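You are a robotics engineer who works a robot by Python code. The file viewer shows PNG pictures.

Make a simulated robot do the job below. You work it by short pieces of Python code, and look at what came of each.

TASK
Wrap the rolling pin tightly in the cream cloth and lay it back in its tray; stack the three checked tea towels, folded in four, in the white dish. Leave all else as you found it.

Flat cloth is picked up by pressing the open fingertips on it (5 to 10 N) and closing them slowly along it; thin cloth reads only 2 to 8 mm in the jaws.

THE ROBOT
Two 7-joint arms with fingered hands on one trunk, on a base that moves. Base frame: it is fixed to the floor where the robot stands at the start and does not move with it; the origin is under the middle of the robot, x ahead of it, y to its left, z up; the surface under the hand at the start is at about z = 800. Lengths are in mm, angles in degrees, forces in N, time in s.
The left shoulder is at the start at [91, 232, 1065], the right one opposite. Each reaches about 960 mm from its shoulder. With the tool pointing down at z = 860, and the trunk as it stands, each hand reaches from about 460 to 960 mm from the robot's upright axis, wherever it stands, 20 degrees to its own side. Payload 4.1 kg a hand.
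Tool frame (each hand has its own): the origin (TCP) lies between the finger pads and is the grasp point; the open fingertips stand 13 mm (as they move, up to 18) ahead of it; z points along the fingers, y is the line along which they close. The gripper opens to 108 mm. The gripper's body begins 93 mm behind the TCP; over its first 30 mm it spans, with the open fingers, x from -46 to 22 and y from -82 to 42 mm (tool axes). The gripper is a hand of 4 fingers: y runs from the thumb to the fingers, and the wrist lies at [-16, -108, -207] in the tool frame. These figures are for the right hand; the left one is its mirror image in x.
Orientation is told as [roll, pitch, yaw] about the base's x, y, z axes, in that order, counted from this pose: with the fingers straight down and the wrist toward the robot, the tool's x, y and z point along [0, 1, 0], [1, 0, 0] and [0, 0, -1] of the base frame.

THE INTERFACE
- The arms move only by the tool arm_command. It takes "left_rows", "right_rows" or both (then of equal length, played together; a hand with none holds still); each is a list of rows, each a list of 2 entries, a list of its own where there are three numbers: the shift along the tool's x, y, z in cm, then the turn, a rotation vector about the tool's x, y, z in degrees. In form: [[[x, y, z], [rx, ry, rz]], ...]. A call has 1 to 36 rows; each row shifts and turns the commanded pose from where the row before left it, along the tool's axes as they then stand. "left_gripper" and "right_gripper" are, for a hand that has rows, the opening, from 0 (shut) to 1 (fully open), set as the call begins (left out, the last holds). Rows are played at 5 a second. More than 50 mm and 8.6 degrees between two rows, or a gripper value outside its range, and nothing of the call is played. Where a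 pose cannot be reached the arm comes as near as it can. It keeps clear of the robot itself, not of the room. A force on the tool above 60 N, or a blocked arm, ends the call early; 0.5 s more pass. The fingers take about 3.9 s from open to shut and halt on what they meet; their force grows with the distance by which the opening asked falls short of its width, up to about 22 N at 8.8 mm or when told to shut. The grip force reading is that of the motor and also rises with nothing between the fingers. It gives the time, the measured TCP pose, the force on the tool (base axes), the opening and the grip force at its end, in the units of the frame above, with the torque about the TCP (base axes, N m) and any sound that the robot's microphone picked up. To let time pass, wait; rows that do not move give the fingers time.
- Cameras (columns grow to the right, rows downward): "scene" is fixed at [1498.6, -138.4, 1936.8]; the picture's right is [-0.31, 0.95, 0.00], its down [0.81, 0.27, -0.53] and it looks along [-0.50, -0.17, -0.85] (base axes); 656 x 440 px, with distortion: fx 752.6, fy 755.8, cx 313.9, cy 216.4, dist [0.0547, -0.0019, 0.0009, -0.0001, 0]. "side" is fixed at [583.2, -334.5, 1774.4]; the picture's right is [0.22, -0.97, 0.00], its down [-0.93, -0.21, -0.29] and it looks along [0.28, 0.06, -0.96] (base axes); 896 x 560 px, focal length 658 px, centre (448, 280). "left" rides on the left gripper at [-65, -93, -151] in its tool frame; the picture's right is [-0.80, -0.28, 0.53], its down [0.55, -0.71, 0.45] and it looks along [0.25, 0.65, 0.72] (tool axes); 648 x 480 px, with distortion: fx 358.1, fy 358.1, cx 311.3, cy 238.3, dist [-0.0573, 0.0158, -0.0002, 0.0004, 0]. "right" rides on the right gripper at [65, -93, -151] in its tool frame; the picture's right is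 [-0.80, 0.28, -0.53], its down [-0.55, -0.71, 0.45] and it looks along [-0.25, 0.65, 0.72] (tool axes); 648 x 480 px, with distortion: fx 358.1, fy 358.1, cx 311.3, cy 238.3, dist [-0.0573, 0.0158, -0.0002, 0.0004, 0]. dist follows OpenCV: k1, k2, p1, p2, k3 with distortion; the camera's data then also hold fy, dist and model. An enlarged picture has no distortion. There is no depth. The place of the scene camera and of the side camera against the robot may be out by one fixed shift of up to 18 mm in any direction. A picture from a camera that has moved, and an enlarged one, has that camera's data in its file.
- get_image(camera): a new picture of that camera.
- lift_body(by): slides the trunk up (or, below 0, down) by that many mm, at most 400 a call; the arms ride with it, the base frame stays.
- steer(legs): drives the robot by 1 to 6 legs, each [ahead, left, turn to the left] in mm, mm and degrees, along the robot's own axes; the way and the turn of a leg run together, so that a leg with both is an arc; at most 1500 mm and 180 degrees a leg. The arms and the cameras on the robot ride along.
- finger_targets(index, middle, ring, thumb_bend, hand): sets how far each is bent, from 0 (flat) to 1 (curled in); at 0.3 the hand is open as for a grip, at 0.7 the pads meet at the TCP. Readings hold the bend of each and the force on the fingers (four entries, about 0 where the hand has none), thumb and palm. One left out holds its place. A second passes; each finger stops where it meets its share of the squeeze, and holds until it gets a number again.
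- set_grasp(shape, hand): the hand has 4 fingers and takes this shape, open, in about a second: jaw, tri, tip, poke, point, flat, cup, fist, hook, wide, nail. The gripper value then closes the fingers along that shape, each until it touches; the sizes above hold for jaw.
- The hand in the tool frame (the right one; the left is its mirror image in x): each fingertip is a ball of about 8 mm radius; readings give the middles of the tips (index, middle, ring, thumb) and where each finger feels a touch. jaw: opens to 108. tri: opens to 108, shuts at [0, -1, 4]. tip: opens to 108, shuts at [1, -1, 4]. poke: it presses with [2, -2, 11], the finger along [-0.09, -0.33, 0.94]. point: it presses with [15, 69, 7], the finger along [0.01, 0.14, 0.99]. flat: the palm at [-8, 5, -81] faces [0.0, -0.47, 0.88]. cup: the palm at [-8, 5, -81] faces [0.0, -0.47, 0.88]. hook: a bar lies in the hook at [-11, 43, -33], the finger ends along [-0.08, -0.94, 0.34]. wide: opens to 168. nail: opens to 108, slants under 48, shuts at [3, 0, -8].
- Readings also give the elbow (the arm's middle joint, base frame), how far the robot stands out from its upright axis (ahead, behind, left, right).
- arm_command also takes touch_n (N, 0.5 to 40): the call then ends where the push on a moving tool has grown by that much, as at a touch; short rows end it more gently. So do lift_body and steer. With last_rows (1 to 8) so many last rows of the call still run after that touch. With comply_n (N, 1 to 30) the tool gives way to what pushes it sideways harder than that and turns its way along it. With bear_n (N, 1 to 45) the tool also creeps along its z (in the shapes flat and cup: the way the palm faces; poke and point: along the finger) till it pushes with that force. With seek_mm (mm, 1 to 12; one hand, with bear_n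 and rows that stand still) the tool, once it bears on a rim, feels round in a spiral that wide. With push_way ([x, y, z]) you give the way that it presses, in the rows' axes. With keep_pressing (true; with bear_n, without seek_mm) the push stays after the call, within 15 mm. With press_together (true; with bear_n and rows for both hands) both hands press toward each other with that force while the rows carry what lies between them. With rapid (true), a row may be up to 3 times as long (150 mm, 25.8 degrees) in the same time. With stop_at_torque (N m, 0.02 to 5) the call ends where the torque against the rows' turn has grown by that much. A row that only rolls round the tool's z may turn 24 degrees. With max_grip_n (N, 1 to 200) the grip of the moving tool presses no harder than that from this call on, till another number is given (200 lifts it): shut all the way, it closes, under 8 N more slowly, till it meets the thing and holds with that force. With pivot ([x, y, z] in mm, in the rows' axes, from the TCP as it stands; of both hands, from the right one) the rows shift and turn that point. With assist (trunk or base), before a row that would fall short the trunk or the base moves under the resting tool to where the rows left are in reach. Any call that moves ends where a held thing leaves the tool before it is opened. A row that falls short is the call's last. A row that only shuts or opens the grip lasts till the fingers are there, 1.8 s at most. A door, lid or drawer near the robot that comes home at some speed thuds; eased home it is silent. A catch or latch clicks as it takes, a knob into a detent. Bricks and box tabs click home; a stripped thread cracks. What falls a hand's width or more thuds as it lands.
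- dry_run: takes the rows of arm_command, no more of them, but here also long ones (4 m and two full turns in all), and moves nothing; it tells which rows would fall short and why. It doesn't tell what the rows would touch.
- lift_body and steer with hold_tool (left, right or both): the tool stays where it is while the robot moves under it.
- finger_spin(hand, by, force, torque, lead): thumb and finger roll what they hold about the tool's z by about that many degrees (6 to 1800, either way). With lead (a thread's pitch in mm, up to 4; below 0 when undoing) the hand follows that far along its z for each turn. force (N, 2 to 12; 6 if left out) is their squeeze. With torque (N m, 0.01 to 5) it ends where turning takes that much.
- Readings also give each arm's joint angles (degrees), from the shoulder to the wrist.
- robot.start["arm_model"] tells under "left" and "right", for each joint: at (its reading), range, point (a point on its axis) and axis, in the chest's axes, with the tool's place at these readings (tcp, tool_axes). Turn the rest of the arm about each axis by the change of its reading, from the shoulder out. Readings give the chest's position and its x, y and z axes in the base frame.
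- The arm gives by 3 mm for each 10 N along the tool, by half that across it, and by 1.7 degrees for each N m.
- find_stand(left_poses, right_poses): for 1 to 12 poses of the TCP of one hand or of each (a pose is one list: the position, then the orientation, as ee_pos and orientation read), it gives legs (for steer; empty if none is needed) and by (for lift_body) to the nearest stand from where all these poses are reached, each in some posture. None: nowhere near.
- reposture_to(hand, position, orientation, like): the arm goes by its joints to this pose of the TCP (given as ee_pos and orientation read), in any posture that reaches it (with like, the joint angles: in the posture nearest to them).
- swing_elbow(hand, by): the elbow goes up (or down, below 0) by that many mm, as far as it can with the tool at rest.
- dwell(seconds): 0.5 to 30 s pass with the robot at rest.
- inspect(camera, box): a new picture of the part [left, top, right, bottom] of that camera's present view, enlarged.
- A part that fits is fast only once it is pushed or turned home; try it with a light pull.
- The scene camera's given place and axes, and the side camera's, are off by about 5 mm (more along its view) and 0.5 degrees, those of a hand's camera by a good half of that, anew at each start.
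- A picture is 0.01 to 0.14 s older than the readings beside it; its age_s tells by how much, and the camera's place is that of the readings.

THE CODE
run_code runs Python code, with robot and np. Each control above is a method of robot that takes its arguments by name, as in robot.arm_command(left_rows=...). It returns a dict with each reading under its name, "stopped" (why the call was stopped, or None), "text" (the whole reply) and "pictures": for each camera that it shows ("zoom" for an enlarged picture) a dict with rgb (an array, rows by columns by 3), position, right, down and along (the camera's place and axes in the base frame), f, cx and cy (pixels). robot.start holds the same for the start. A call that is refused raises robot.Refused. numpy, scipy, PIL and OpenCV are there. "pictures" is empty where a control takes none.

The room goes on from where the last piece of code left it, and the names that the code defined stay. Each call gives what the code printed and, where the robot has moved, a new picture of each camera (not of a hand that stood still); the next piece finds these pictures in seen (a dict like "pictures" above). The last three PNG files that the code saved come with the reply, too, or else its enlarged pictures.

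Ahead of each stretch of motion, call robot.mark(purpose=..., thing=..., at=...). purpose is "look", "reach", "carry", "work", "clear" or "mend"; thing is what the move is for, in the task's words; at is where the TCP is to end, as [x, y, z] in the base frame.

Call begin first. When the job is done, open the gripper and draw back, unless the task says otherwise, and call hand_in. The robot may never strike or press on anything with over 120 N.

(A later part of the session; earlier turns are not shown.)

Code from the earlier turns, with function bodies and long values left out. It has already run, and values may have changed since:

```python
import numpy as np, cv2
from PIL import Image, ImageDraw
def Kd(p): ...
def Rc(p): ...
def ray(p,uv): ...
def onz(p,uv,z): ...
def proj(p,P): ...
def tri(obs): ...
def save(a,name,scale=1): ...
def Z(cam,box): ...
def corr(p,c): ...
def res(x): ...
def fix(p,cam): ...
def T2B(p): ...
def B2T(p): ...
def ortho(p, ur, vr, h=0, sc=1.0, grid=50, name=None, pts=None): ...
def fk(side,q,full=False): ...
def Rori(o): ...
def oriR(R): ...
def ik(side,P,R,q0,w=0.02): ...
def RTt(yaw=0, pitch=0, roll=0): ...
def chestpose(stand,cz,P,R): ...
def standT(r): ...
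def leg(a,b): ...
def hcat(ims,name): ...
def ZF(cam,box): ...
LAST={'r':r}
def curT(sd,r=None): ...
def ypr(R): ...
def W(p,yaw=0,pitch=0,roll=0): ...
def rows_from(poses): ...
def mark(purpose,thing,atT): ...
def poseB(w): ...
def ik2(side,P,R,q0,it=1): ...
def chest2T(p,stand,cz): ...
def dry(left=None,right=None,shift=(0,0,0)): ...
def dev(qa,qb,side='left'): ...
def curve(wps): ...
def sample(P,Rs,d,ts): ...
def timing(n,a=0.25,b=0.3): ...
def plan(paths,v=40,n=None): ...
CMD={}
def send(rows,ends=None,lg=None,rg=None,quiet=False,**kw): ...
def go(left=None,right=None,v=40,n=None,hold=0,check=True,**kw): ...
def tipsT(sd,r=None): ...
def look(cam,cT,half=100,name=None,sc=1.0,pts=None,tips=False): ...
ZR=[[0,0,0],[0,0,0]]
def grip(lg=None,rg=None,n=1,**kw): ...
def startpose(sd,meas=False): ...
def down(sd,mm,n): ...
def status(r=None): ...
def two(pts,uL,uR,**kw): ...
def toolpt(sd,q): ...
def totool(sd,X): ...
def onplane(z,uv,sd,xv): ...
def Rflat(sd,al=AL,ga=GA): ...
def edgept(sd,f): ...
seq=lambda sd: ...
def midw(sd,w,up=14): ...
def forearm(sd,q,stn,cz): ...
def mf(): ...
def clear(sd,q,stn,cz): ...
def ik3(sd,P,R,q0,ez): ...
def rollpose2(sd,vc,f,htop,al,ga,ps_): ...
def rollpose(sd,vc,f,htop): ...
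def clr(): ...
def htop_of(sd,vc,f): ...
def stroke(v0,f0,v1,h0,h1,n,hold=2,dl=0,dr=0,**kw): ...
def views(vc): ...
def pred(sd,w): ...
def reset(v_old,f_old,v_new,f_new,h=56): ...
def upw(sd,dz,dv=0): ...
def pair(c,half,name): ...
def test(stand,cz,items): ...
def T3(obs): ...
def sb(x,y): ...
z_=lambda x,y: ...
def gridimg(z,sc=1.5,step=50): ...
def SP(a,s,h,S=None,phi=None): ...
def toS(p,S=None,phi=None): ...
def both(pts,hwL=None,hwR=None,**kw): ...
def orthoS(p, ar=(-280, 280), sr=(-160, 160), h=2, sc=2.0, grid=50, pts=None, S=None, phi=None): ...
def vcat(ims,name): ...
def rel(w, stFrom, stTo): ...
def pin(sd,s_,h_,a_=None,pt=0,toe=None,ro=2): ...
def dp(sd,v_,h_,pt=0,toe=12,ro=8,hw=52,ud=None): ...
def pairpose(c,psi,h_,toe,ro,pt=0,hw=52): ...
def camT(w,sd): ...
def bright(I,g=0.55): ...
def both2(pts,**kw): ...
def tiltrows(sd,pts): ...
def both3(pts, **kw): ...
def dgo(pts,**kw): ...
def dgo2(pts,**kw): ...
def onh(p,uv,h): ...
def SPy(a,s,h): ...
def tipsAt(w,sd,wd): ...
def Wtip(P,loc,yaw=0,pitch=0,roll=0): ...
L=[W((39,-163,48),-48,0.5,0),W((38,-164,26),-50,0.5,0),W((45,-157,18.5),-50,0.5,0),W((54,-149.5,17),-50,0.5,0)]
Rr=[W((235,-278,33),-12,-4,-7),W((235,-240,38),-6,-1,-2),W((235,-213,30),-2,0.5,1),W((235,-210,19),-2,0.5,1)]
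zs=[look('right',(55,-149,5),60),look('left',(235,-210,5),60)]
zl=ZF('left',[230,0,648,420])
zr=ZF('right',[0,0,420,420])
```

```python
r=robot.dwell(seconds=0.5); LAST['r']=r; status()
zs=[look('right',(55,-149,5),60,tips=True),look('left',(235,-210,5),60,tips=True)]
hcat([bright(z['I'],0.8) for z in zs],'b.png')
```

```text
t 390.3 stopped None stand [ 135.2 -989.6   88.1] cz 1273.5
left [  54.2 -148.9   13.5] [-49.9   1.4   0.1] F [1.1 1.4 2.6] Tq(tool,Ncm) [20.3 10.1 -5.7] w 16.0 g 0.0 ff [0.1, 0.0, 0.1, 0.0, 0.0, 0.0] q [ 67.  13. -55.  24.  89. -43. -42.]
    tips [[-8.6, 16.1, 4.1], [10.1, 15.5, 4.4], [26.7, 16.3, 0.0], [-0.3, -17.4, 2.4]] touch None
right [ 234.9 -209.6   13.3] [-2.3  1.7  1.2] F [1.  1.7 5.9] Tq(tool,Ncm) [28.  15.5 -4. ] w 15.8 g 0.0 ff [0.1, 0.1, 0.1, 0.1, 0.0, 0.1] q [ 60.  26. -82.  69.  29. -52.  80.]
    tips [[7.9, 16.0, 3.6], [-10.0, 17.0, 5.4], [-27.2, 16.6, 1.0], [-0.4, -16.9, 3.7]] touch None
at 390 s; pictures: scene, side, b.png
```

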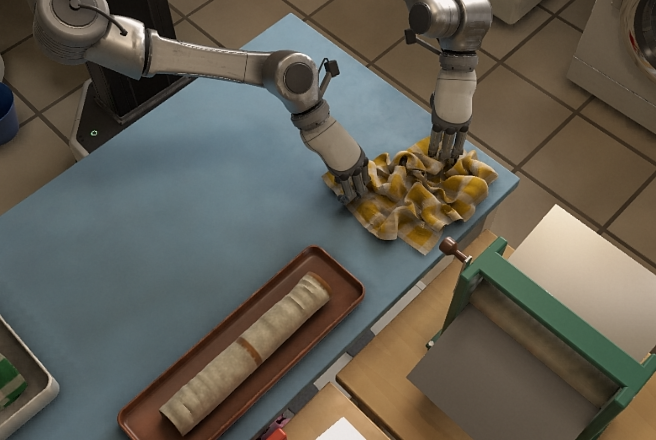

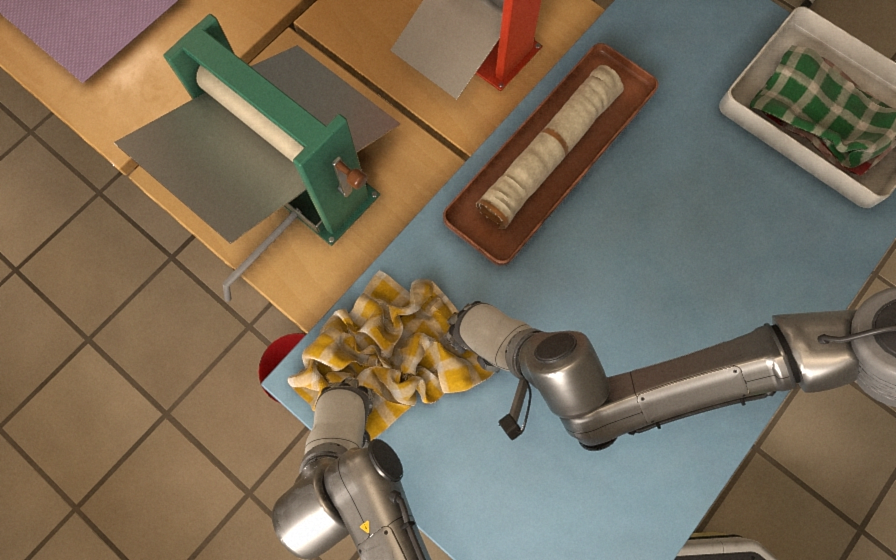

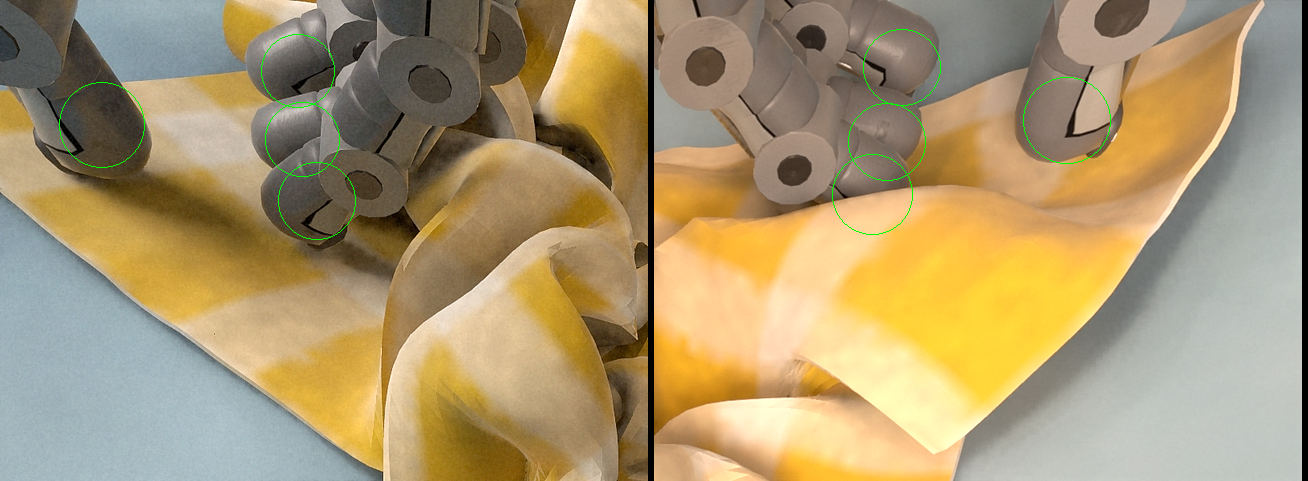

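```python
mark('mend','yellow tea towel',(237,-208,13))
r=go(left=[W((54,-149,21),-50,0.6,0)],right=[W((236,-209,22),-2,0.6,1)],n=2,quiet=True)
r=go(left=[W((53.5,-148.5,21),-50,0.6,0),W((53.5,-148.5,19),-50,0.6,0)],right=[W((237,-208,22),-2,0.6,1),W((237,-208,20),-2,0.6,1)],n=7,lg=48/108,rg=52/108,quiet=True)
r=go(left=[W((53.5,-148.5,12),-50,0.6,0)],right=[W((237,-208,12),-2,0.6,1)],n=3)
r=send({'left':[ZR]*5,'right':[ZR]*5},bear_n=9)
zs=[look('left',(55,-149,5),55),look('right',(235,-210,5),55)]
hcat([bright(z['I'],0.8) for z in zs],'a.png')
zs=[look('right',(55,-149,5),60),look('left',(235,-210,5),60)]
hcat([bright(z['I'],0.8) for z in zs],'b.png')
```

```text
t 395.9 stopped None stand [ 135.2 -989.6   88.1] cz 1272.0
left [  53.5 -149.6   12.9] [-50.    0.7   0. ] F [ 0.6 -0.3  1.3] Tq(tool,Ncm) [ 17.   23.7 -10.7] w 46.5 g 0.0 ff [0.0, 0.0, 0.0, 0.0, 0.0, 0.0] q [ 68.  12. -56.  21.  91. -44. -43.]
    tips [[-9.2, 30.8, 4.4], [10.2, 30.7, 3.1], [26.7, 31.6, -0.5], [2.9, -31.7, 3.4]] touch None
right [ 236.8 -208.3   12.6] [-2.3  0.7  0.6] F [ 0.8 -0.4  3.4] Tq(tool,Ncm) [ 18.2  14.2 -16.6] w 50.5 g 0.0 ff [0.0, 0.0, 0.1, 0.0, 0.1, 0.1] q [ 61.  26. -82.  68.  31. -52.  78.]
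    tips [[7.3, 33.3, 4.4], [-9.6, 33.3, 3.9], [-28.3, 34.0, 0.6], [-2.3, -34.2, 2.9]] touch None
t 396.5 stopped None stand [ 135.2 -989.6   88.1] cz 1272.1
left [  53.5 -150.9   12.8] [-50.1   0.5  -0.1] F [0.9 0.4 1.5] Tq(tool,Ncm) [ 20.8  16.3 -13.9] w 46.5 g 0.1 ff [0.0, 0.0, 0.2, 0.0, 0.0, 0.0] q [ 68.  13. -56.  22.  91. -44. -42.]
    tips [[-9.2, 30.8, 4.4], [9.6, 32.5, 3.4], [26.7, 31.6, -0.5], [2.9, -31.7, 3.4]] touch None
right [ 236.8 -208.4   12.5] [-2.3  0.6  0.6] F [0.8 0.3 6.1] Tq(tool,Ncm) [ 24.   12.1 -15.6] w 50.5 g 0.0 ff [0.0, 0.1, 0.1, 0.1, 0.0, 0.0] q [ 61.  26. -82.  68.  31. -52.  78.]
    tips [[7.3, 33.3, 4.4], [-9.6, 33.3, 3.9], [-28.3, 34.0, 0.6], [-2.3, -34.2, 2.9]] touch None
at 396 s; pictures: scene, right, left, side, a.png, b.png
```

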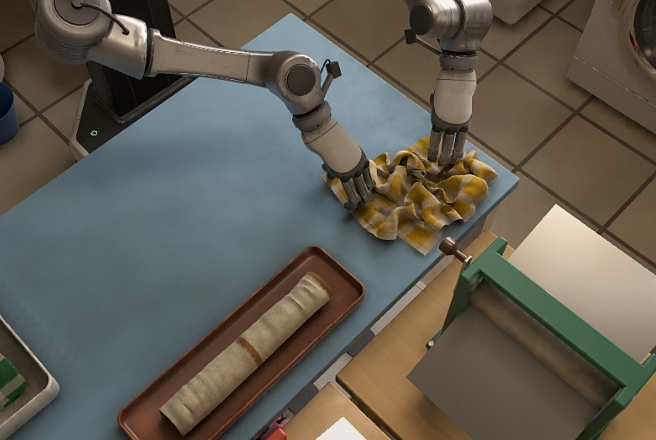

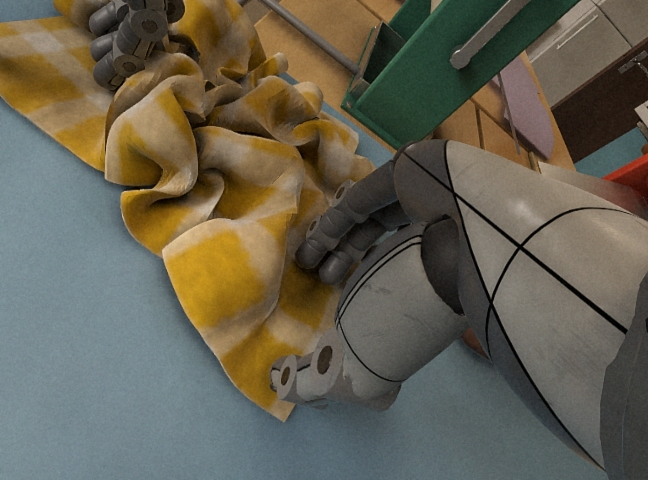

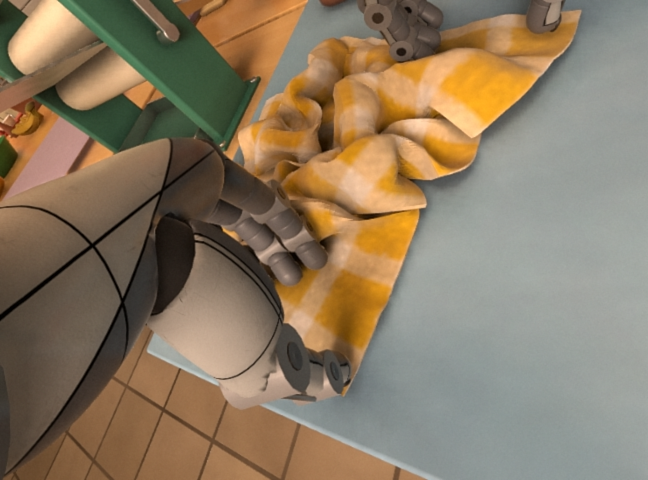

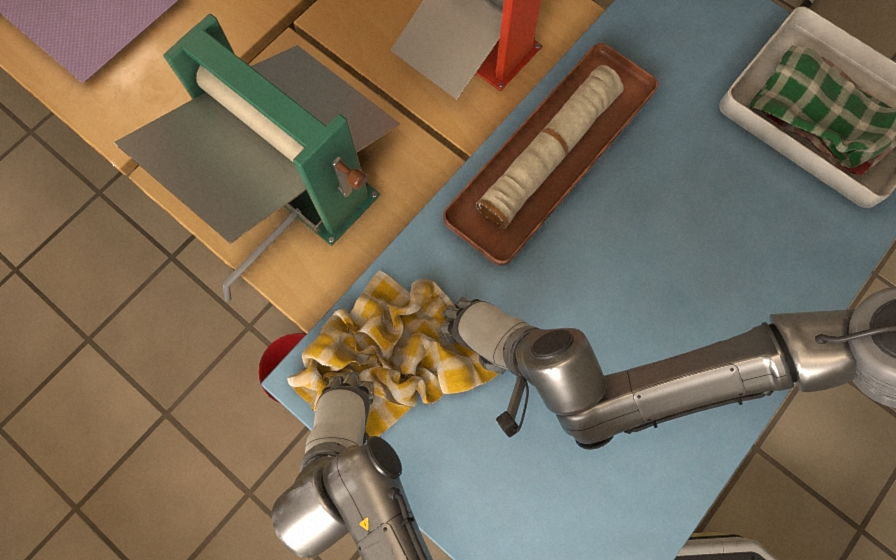

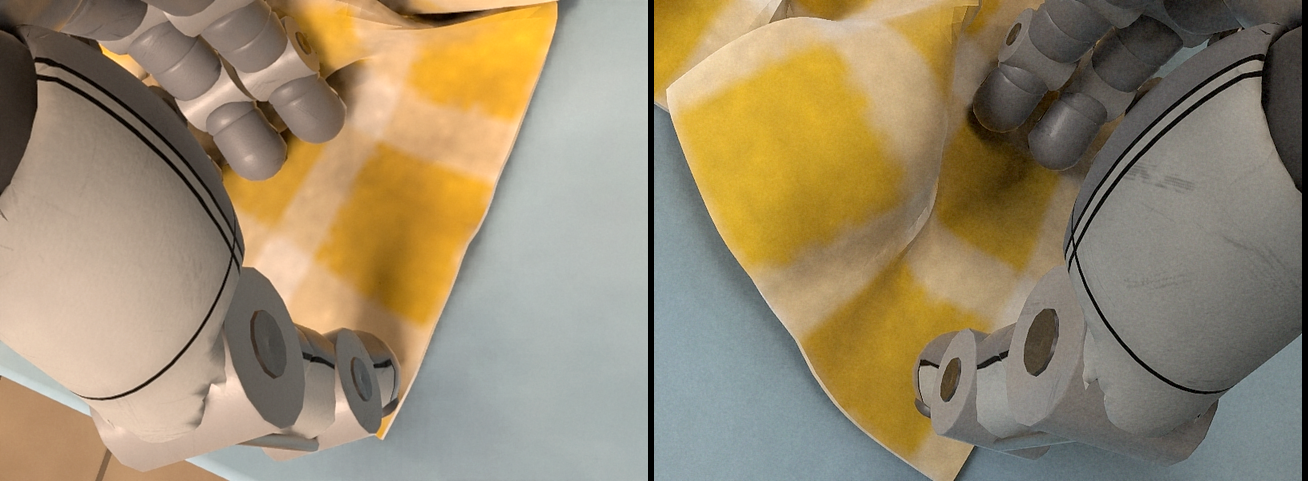

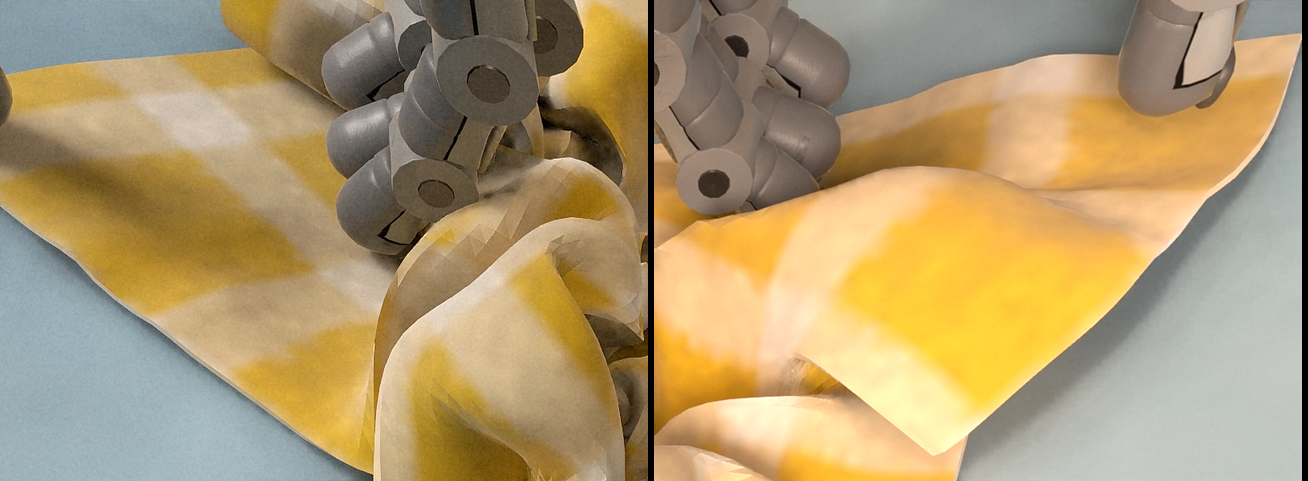

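```python
t=LAST['r']['text']; print(t[t.find('chest axes'):])
p,R=curT('left')
d=robot.dry_run(left_rows=[[[0,0,0.5],[0,0,0]]]*3); print(d['text'])
test(tuple(standT(LAST['r'])),1240,[('left',(53.5,-149,6),(-50,2))])
test(tuple(standT(LAST['r'])),1272,[('left',(53.5,-149,6),(-50,2)),('left',(53.5,-149,6),(-42,2))])
```

```text
chest axes: [[0.4788, 0.8779, -0.0045], [-0.8779, 0.4788, 0.0001], [0.0023, 0.0039, 1.0]]
left hand would fall short: row 1, 3 (row 1: the arm is stretched; short by 5.0 mm and 0.0 degrees; the last pose is in reach with the trunk moved by -50.0 mm; with assist the robot looks for a place from which the rows are in reach)
left fingertips at the last pose, as now bent (base frame): [[666.0, -198.0, 795.0], [662.0, -179.0, 795.0], [658.0, -163.0, 799.0], [601.0, -201.0, 795.0]]
stand (np.float64(135.15359721291247), np.float64(-989.5917113438298), np.float64(88.1)) cz 1240
   left (53.5, -149, 6) (-50, 2) [ 64.  18. -52.  36.  81. -45. -33.] err 0 margin 34 elbow [-112. -535.  301.]
stand (np.float64(135.15359721291247), np.float64(-989.5917113438298), np.float64(88.1)) cz 1272
   left (53.5, -149, 6) (-50, 2) [ 66.  12. -54.  21.  91. -42. -45.] err 4 margin 19 elbow [ -70. -534.  339.]
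   left (53.5, -149, 6) (-42, 2) [ 62.  17. -59.  35.  78. -38. -20.] err 0 margin 33 elbow [-108. -542.  319.]
at 396 s; pictures: scene, side
```

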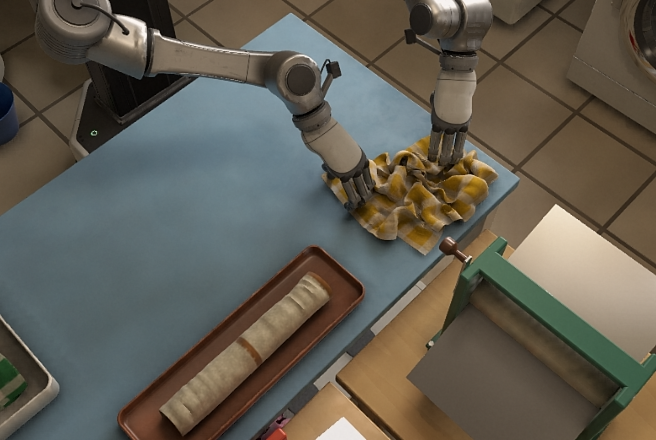

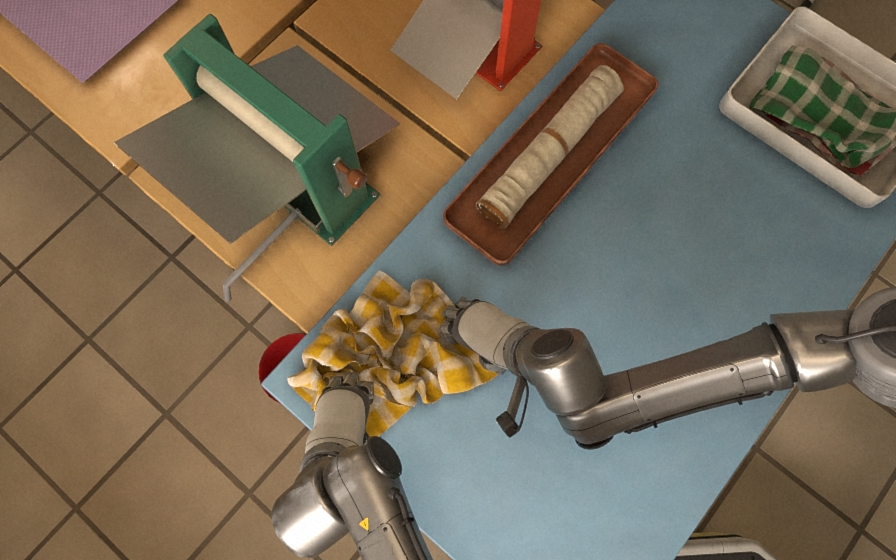

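```python
r=robot.lift_body(by=-35,hold_tool='both'); LAST['r']=r; CMD.clear(); status()
r=send({'left':[ZR]*6,'right':[ZR]*6},bear_n=9)
zs=[look('left',(55,-149,5),55),look('right',(235,-210,5),55)]
hcat([bright(z['I'],0.8) for z in zs],'a.png')
```

```text
t 398.6 stopped None stand [ 135.2 -989.6   88.1] cz 1240.3
left [  52.6 -152.2   13.6] [-50.    0.6  -0. ] F [ 0.4 -0.5  0.5] Tq(tool,Ncm) [15.  19.  -2.8] w 47.2 g 0.0 ff [0.0, 0.0, 0.0, 0.0, 0.0, 0.0] q [ 65.  22. -60.  43.  83. -44. -26.]
    tips [[-8.9, 32.2, 4.5], [9.6, 32.5, 3.4], [26.7, 31.6, -0.5], [2.9, -31.7, 3.4]] touch None
right [ 236.8 -208.1   12.3] [-2.3  0.7  1. ] F [ 0.6 -0.6  6.2] Tq(tool,Ncm) [ 32.1  10.1 -19.3] w 52.5 g 0.2 ff [0.0, 0.0, 0.1, 0.1, 0.0, 0.0] q [ 63.  29. -81.  73.  33. -55.  78.]
    tips [[7.3, 33.3, 4.4], [-10.6, 33.7, 4.2], [-28.3, 34.0, 0.6], [-2.3, -34.2, 2.9]] touch None
t 400.4 stopped None stand [ 135.2 -989.6   88.1] cz 1240.4
left [  53.6 -151.9   12.3] [-50.    0.7   0. ] F [-0.9  0.5  9.6] Tq(tool,Ncm) [30.2 11.4 -9.9] w 48.2 g 0.0 ff [0.0, 0.0, 0.0, 0.0, 4.7, 0.0] q [ 65.  21. -59.  41.  84. -44. -27.]
    tips [[-9.1, 30.9, 4.1], [9.6, 32.5, 3.4], [26.7, 31.6, -0.5], [2.9, -31.7, 3.4]] touch [None, None, None, [-1.4, -36.0, 12.8]]
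right [ 236.8 -208.7   12.4] [-2.3  0.6  1. ] F [ 0.  -0.3  7.2] Tq(tool,Ncm) [ 34.6   4.2 -22.4] w 52.0 g 0.1 ff [0.0, 0.0, 0.1, 0.0, 0.0, 0.1] q [ 63.  28. -81.  72.  33. -55.  78.]
    tips [[7.3, 33.3, 4.4], [-10.6, 33.7, 4.2], [-28.3, 34.0, 0.6], [-2.3, -34.2, 2.9]] touch None
at 400 s; pictures: scene, side, a.png
```

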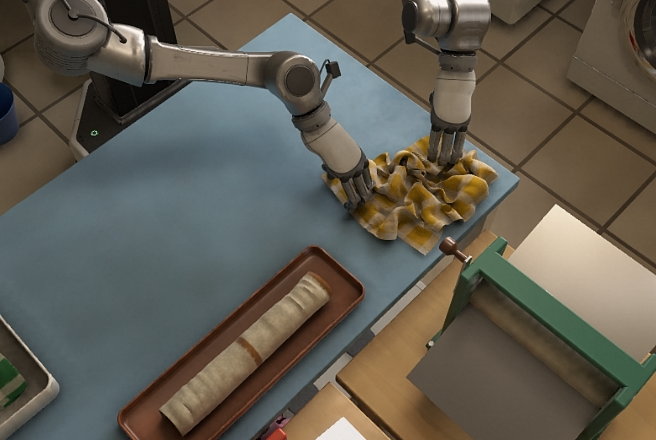

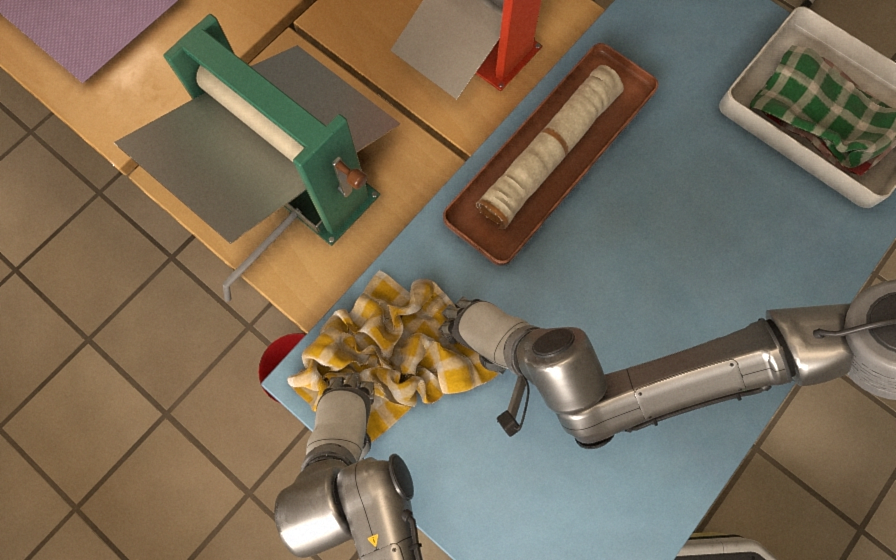

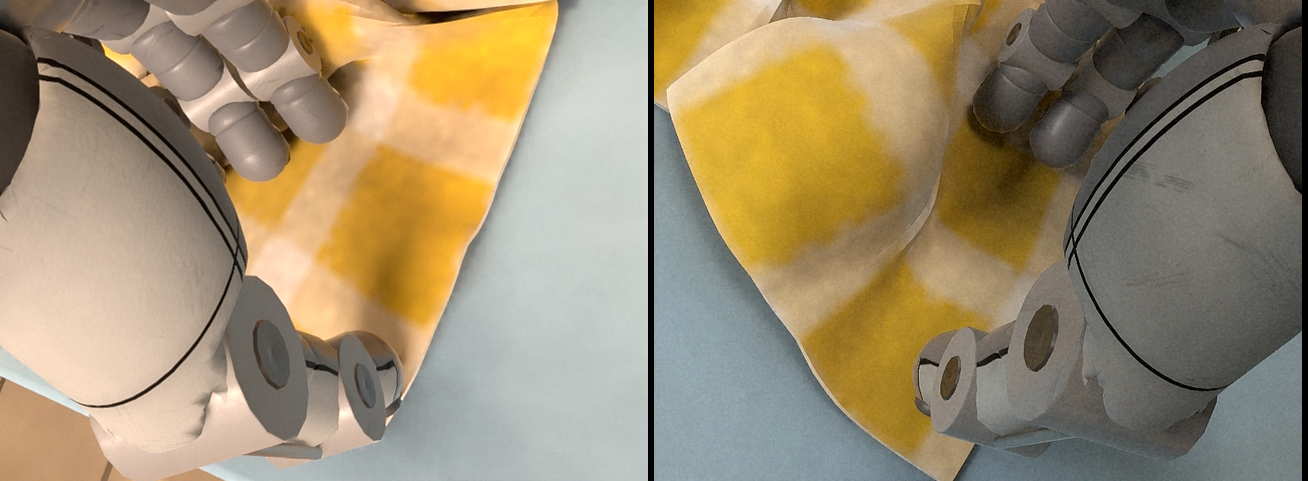

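```python
r=send({'left':tiltrows('left',[0.4,0.5,0.8,1.1,1.5,1.9,2.2]),'right':tiltrows('right',[0.4,0.5,0.8,1.1,1.5,1.9,2.2])},lg=0.15,rg=0.15,bear_n=10)
zs=[look('left',(55,-149,5),55),look('right',(235,-210,5),55)]
hcat([bright(z['I'],0.8) for z in zs],'a.png')
zs=[look('right',(55,-149,5),60),look('left',(235,-210,5),60)]
hcat([bright(z['I'],0.8) for z in zs],'b.png')
```

```text
t 402.3 stopped None stand [ 135.2 -989.6   88.1] cz 1240.5
left [  53.4 -152.    10.9] [-50.    2.3  -0.1] F [1.9 0.2 9.5] Tq(tool,Ncm) [36.1 12.7 -2.6] w 12.0 g 1.2 ff [0.0, 0.0, 0.0, 0.1, 1.3, 0.0] q [ 64.  22. -59.  42.  84. -43. -27.]
    tips [[-7.5, 8.9, 2.5], [9.6, 10.1, 3.7], [26.7, 8.0, 1.4], [-1.0, -8.8, 0.7]] touch [None, None, None, [-5.3, -10.4, 11.1]]
right [ 236.8 -207.1   10.8] [-2.2  2.6  0.9] F [ 1.   1.1 11.1] Tq(tool,Ncm) [17.  18.5 -7.9] w 12.0 g 1.8 ff [0.0, 0.1, 0.0, 0.0, 0.1, 0.0] q [ 62.  28. -81.  73.  30. -54.  80.]
    tips [[8.0, 6.9, 2.9], [-10.9, 9.8, 3.1], [-26.8, 5.8, -0.3], [1.2, -8.6, 1.0]] touch None
at 402 s; pictures: scene, right, left, side, a.png, b.png
```

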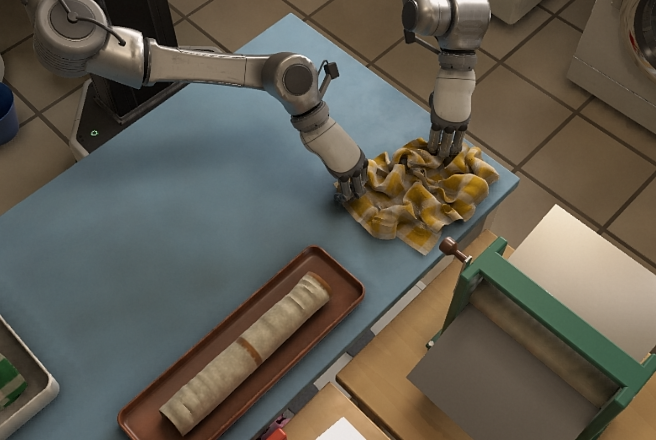

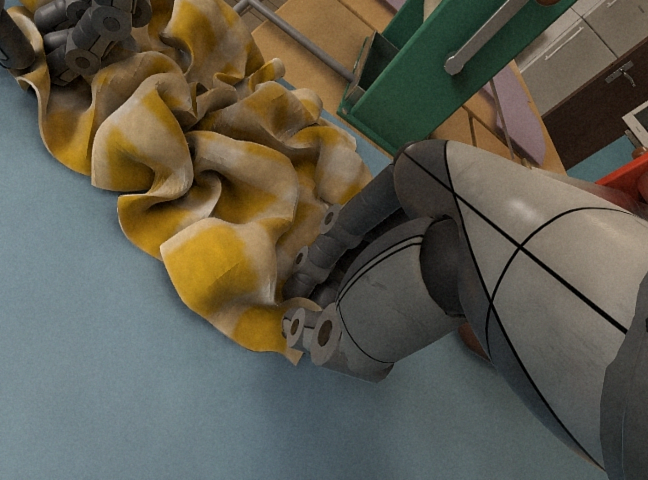

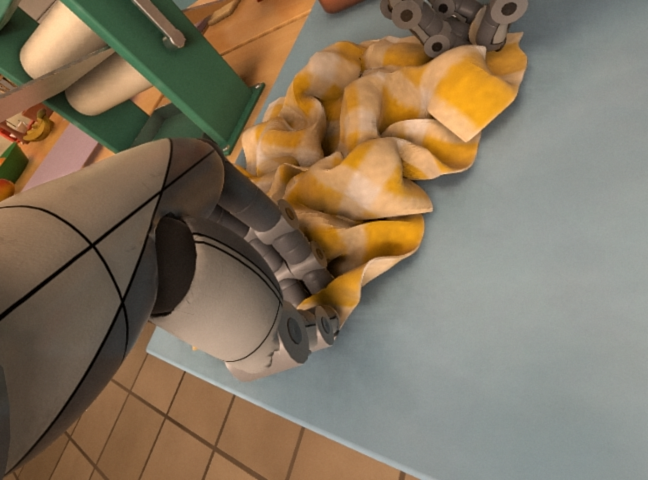

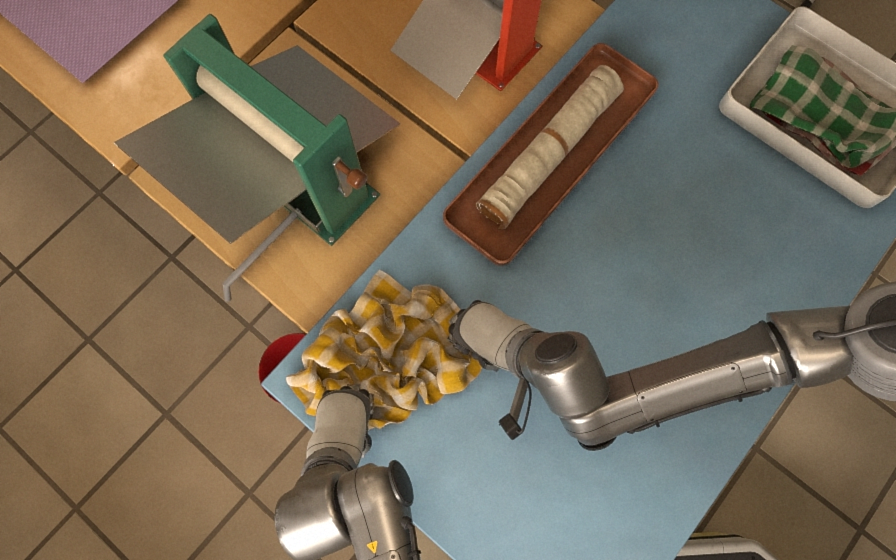

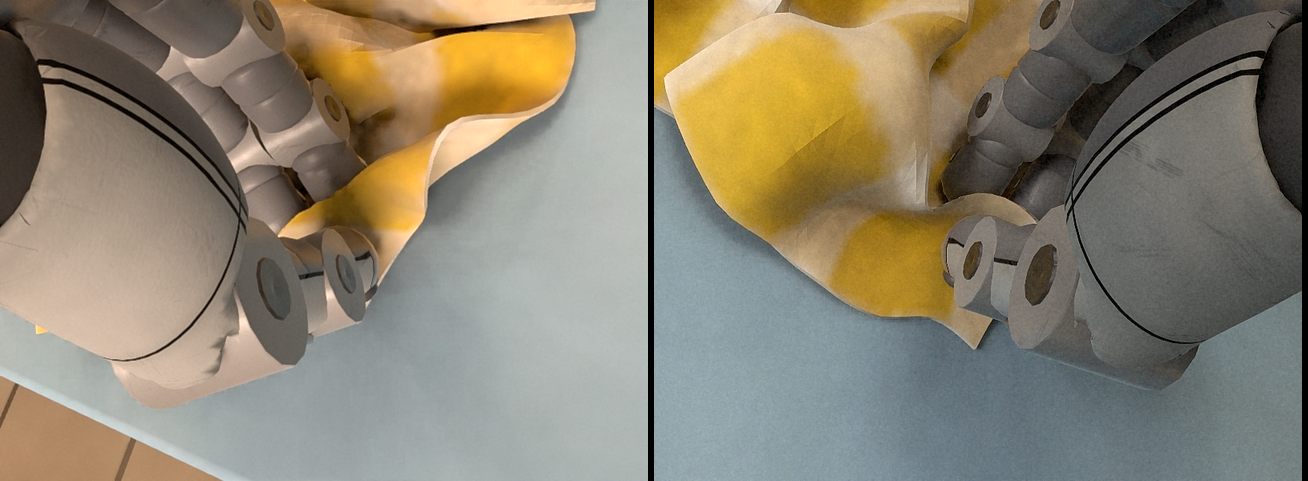

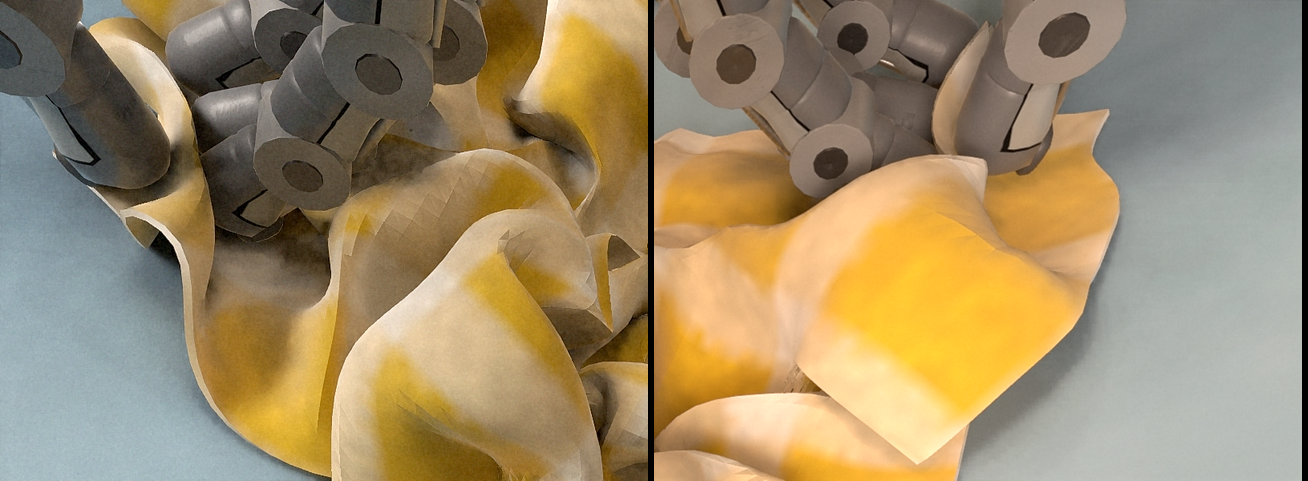

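```python
r=send({'left':[ZR]*4,'right':[ZR]*4},lg=0,rg=0,bear_n=9,max_grip_n=15,quiet=True)
mark('work','yellow tea towel',(430,-305,305))
r=robot.lift_body(by=40); LAST['r']=r; CMD.clear(); status()
pl=curT('left')[0]; pr=curT('right')[0]
zs=[look('right',pl,70),look('left',pr,70)]
hcat([bright(z['I'],0.8) for z in zs],'b.png')
```

```text
t 405.1 stopped None stand [ 135.1 -989.7   88.1] cz 1278.6
left [  52.9 -151.6   45.9] [-50.    2.1  -0.2] F [-0.  -0.8 -0.2] Tq(tool,Ncm) [-3.2 18.  -5.3] w 6.0 g 14.6 ff [0.1, 0.1, 0.1, 0.0, 0.0, 0.1] q [ 64.  22. -59.  44.  83. -43. -26.]
    tips [[-7.5, 8.7, 4.0], [10.0, 7.9, 4.3], [27.2, 4.0, 0.6], [-0.7, -8.6, 2.1]] touch None
right [ 236.6 -207.6   45.6] [-2.2  2.2  0.8] F [0.7 0.4 0.6] Tq(tool,Ncm) [19.2  5.9 -9.5] w 1.0 g 14.8 ff [0.0, 0.0, 0.0, 0.0, 0.0, 0.0] q [ 62.  29. -81.  73.  30. -55.  80.]
    tips [[9.2, 5.3, 3.8], [-9.6, 7.8, 3.7], [-26.9, 1.2, -0.6], [0.4, -9.8, 2.0]] touch None
at 405 s; pictures: scene, right, left, side, b.png
```

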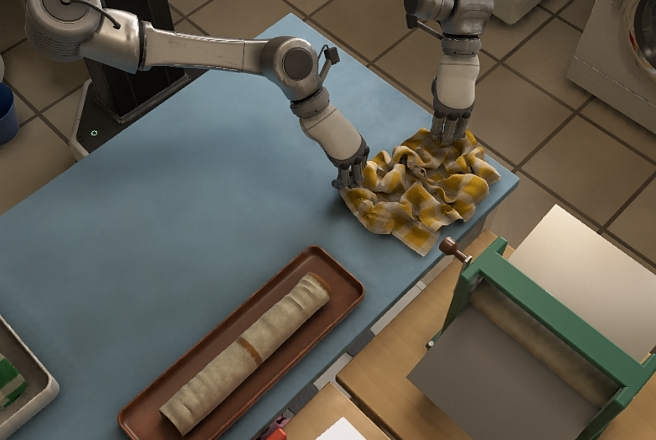

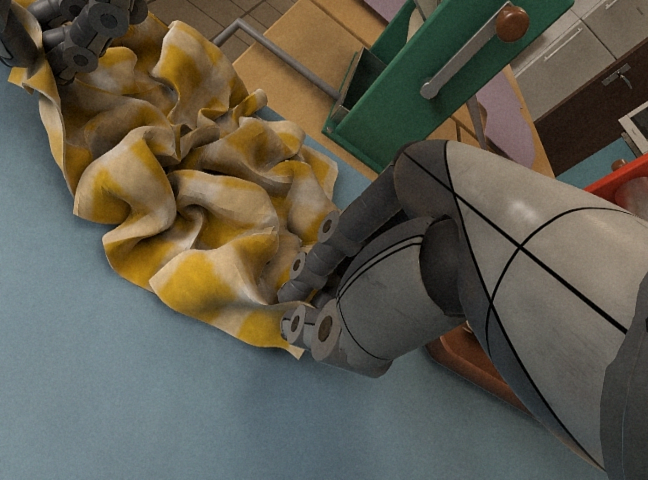

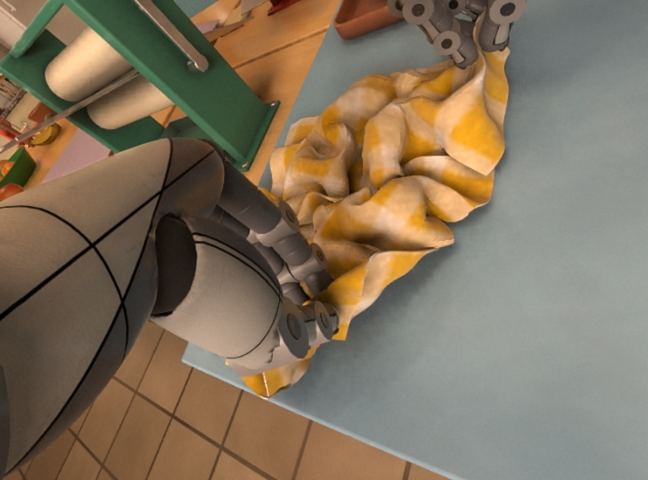

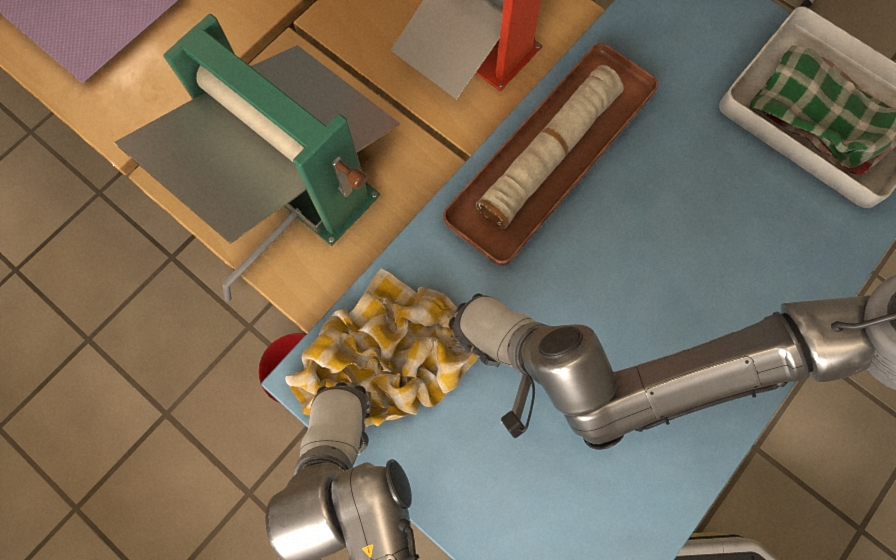

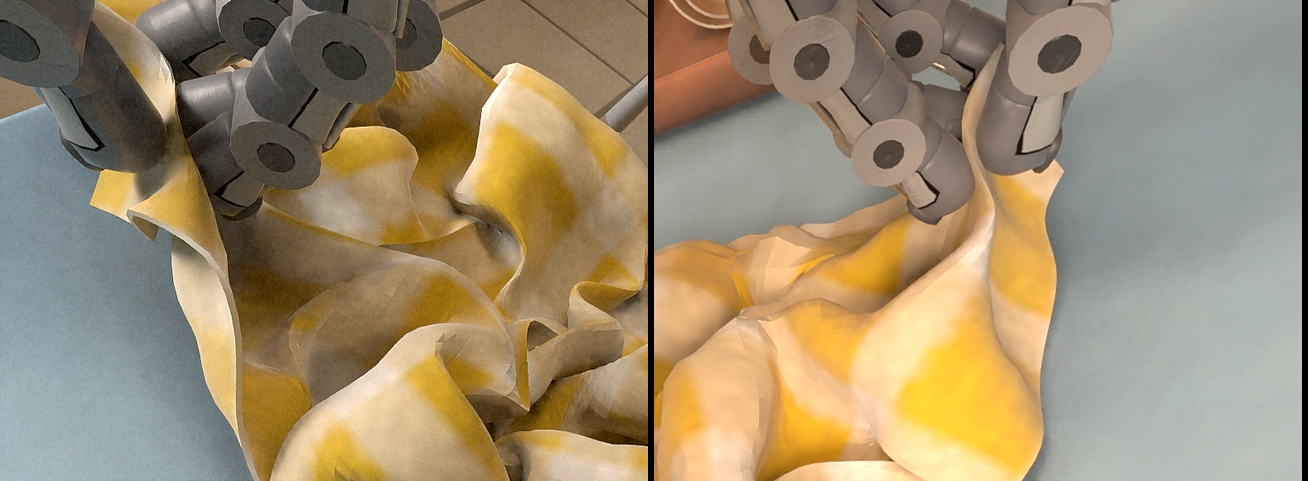

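```python
S0=np.array([290,-355.]); PHI=-18
L=[W((52,-168,130),-47,4,0),W((68,-205,250),-45,8,0),W((112,-205,312),-43,12,0)]
Rr=[W((282,-238,130),-1,4,0),W((362,-298,250),1,8,0),W((420,-305,312),2,12,0)]
r=go(left=L,right=Rr,v=28)
zs=[ZF('scene',[170,0,480,280]),ZF('side',[330,230,680,520])]
hcat([Image.fromarray(z['rgb']) for z in zs],'a.png')
```

```text
t 409.8 stopped None stand [ 135.2 -989.6   88.1] cz 1277.8
left [ 111.6 -207.9  312.3] [-43.3  12.    0. ] F [ 0.7 -0.3 -0.7] Tq(tool,Ncm) [-4.5 15.7  0.3] w 3.0 g 15.0 ff [0.0, 0.1, 0.0, 0.0, 0.0, 0.0] q [ 68.  41. -54.  92.  61. -55.  23.]
    tips [[-8.8, 7.7, 3.3], [10.0, 7.9, 4.3], [26.8, 3.1, 1.6], [-0.7, -8.6, 2.1]] touch None
right [ 420.9 -306.8  312. ] [ 1.8 11.8  0.2] F [ 0.4  0.3 -0.7] Tq(tool,Ncm) [32.3 13.3 -2.2] w 0.0 g 15.0 ff [0.1, 0.0, 0.0, 0.0, 0.1, 0.0] q [ 65.  73. -68. 121.  40. -61.  74.]
    tips [[8.9, 5.0, 4.5], [-10.2, 6.5, 4.7], [-26.9, 1.2, -0.6], [0.5, -8.7, 2.9]] touch None
at 410 s; pictures: scene, right, left, side, a.png
```

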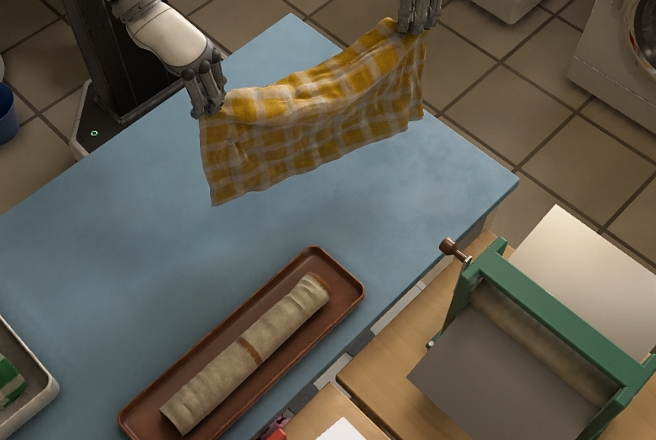

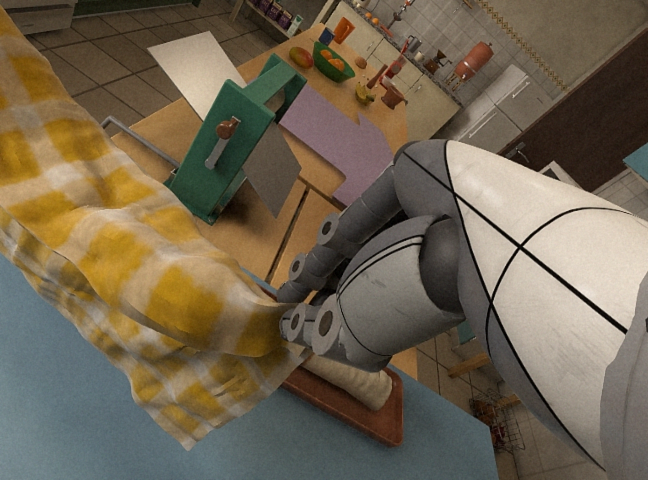

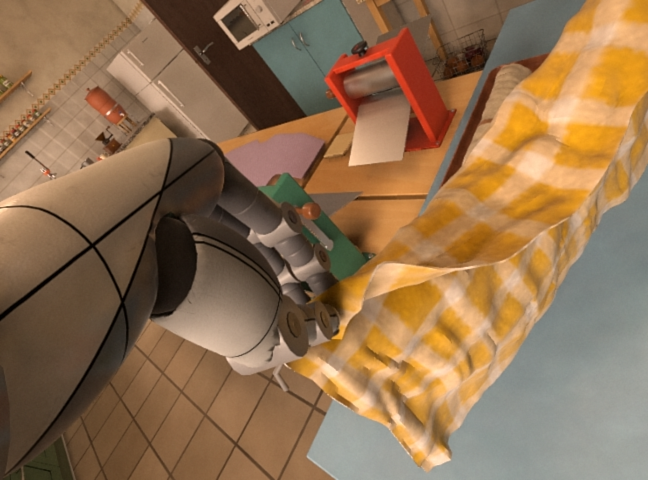

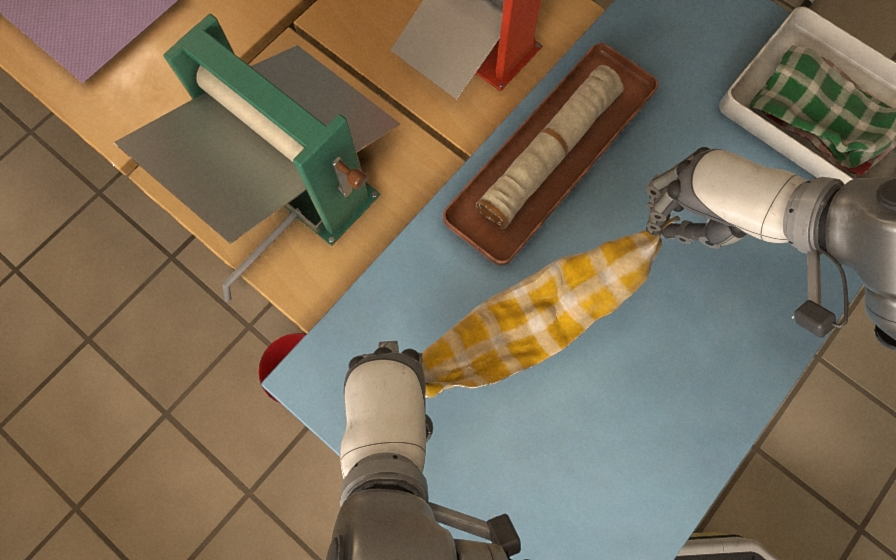

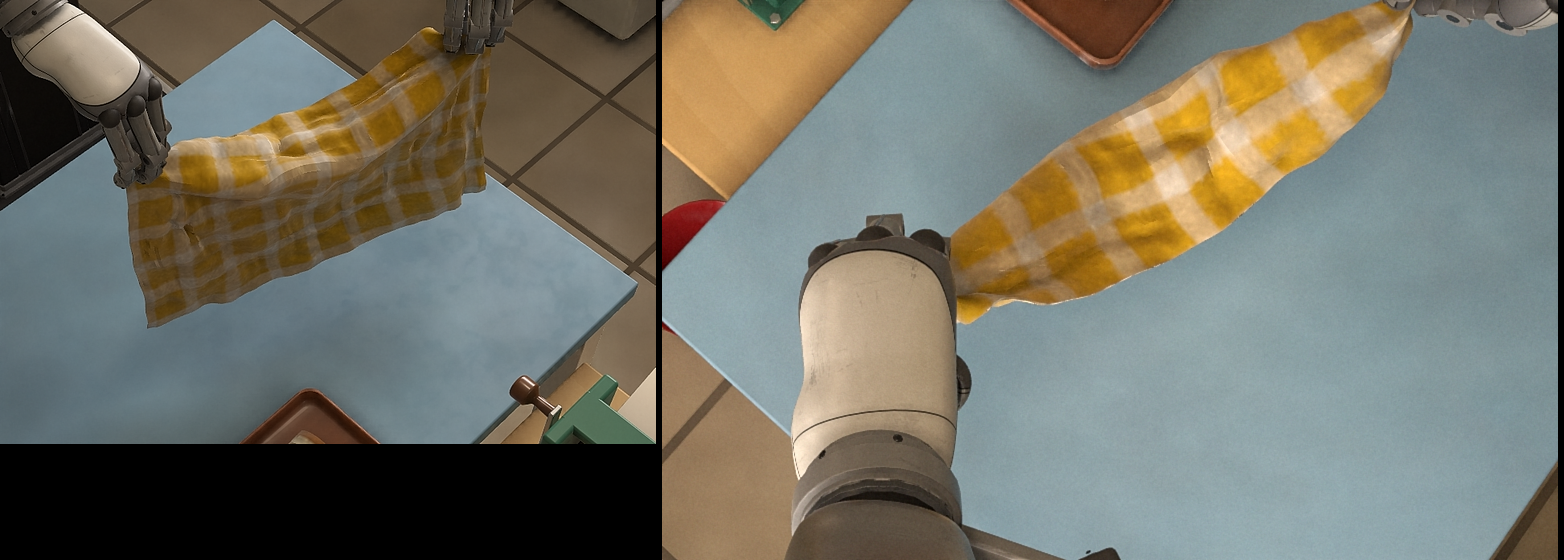

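```python
zc=ZF('scene',[170,0,480,280]); zl=ZF('left',[280,230,600,480]); zr=ZF('right',[0,200,340,470])
hcat([bright(gridimg(zl,1),0.85),bright(gridimg(zr,1),0.7)],'a.png'); hcat([bright(gridimg(zc,1.6),0.7)],'b.png')
```

```text
at 412 s; pictures: a.png, b.png
```

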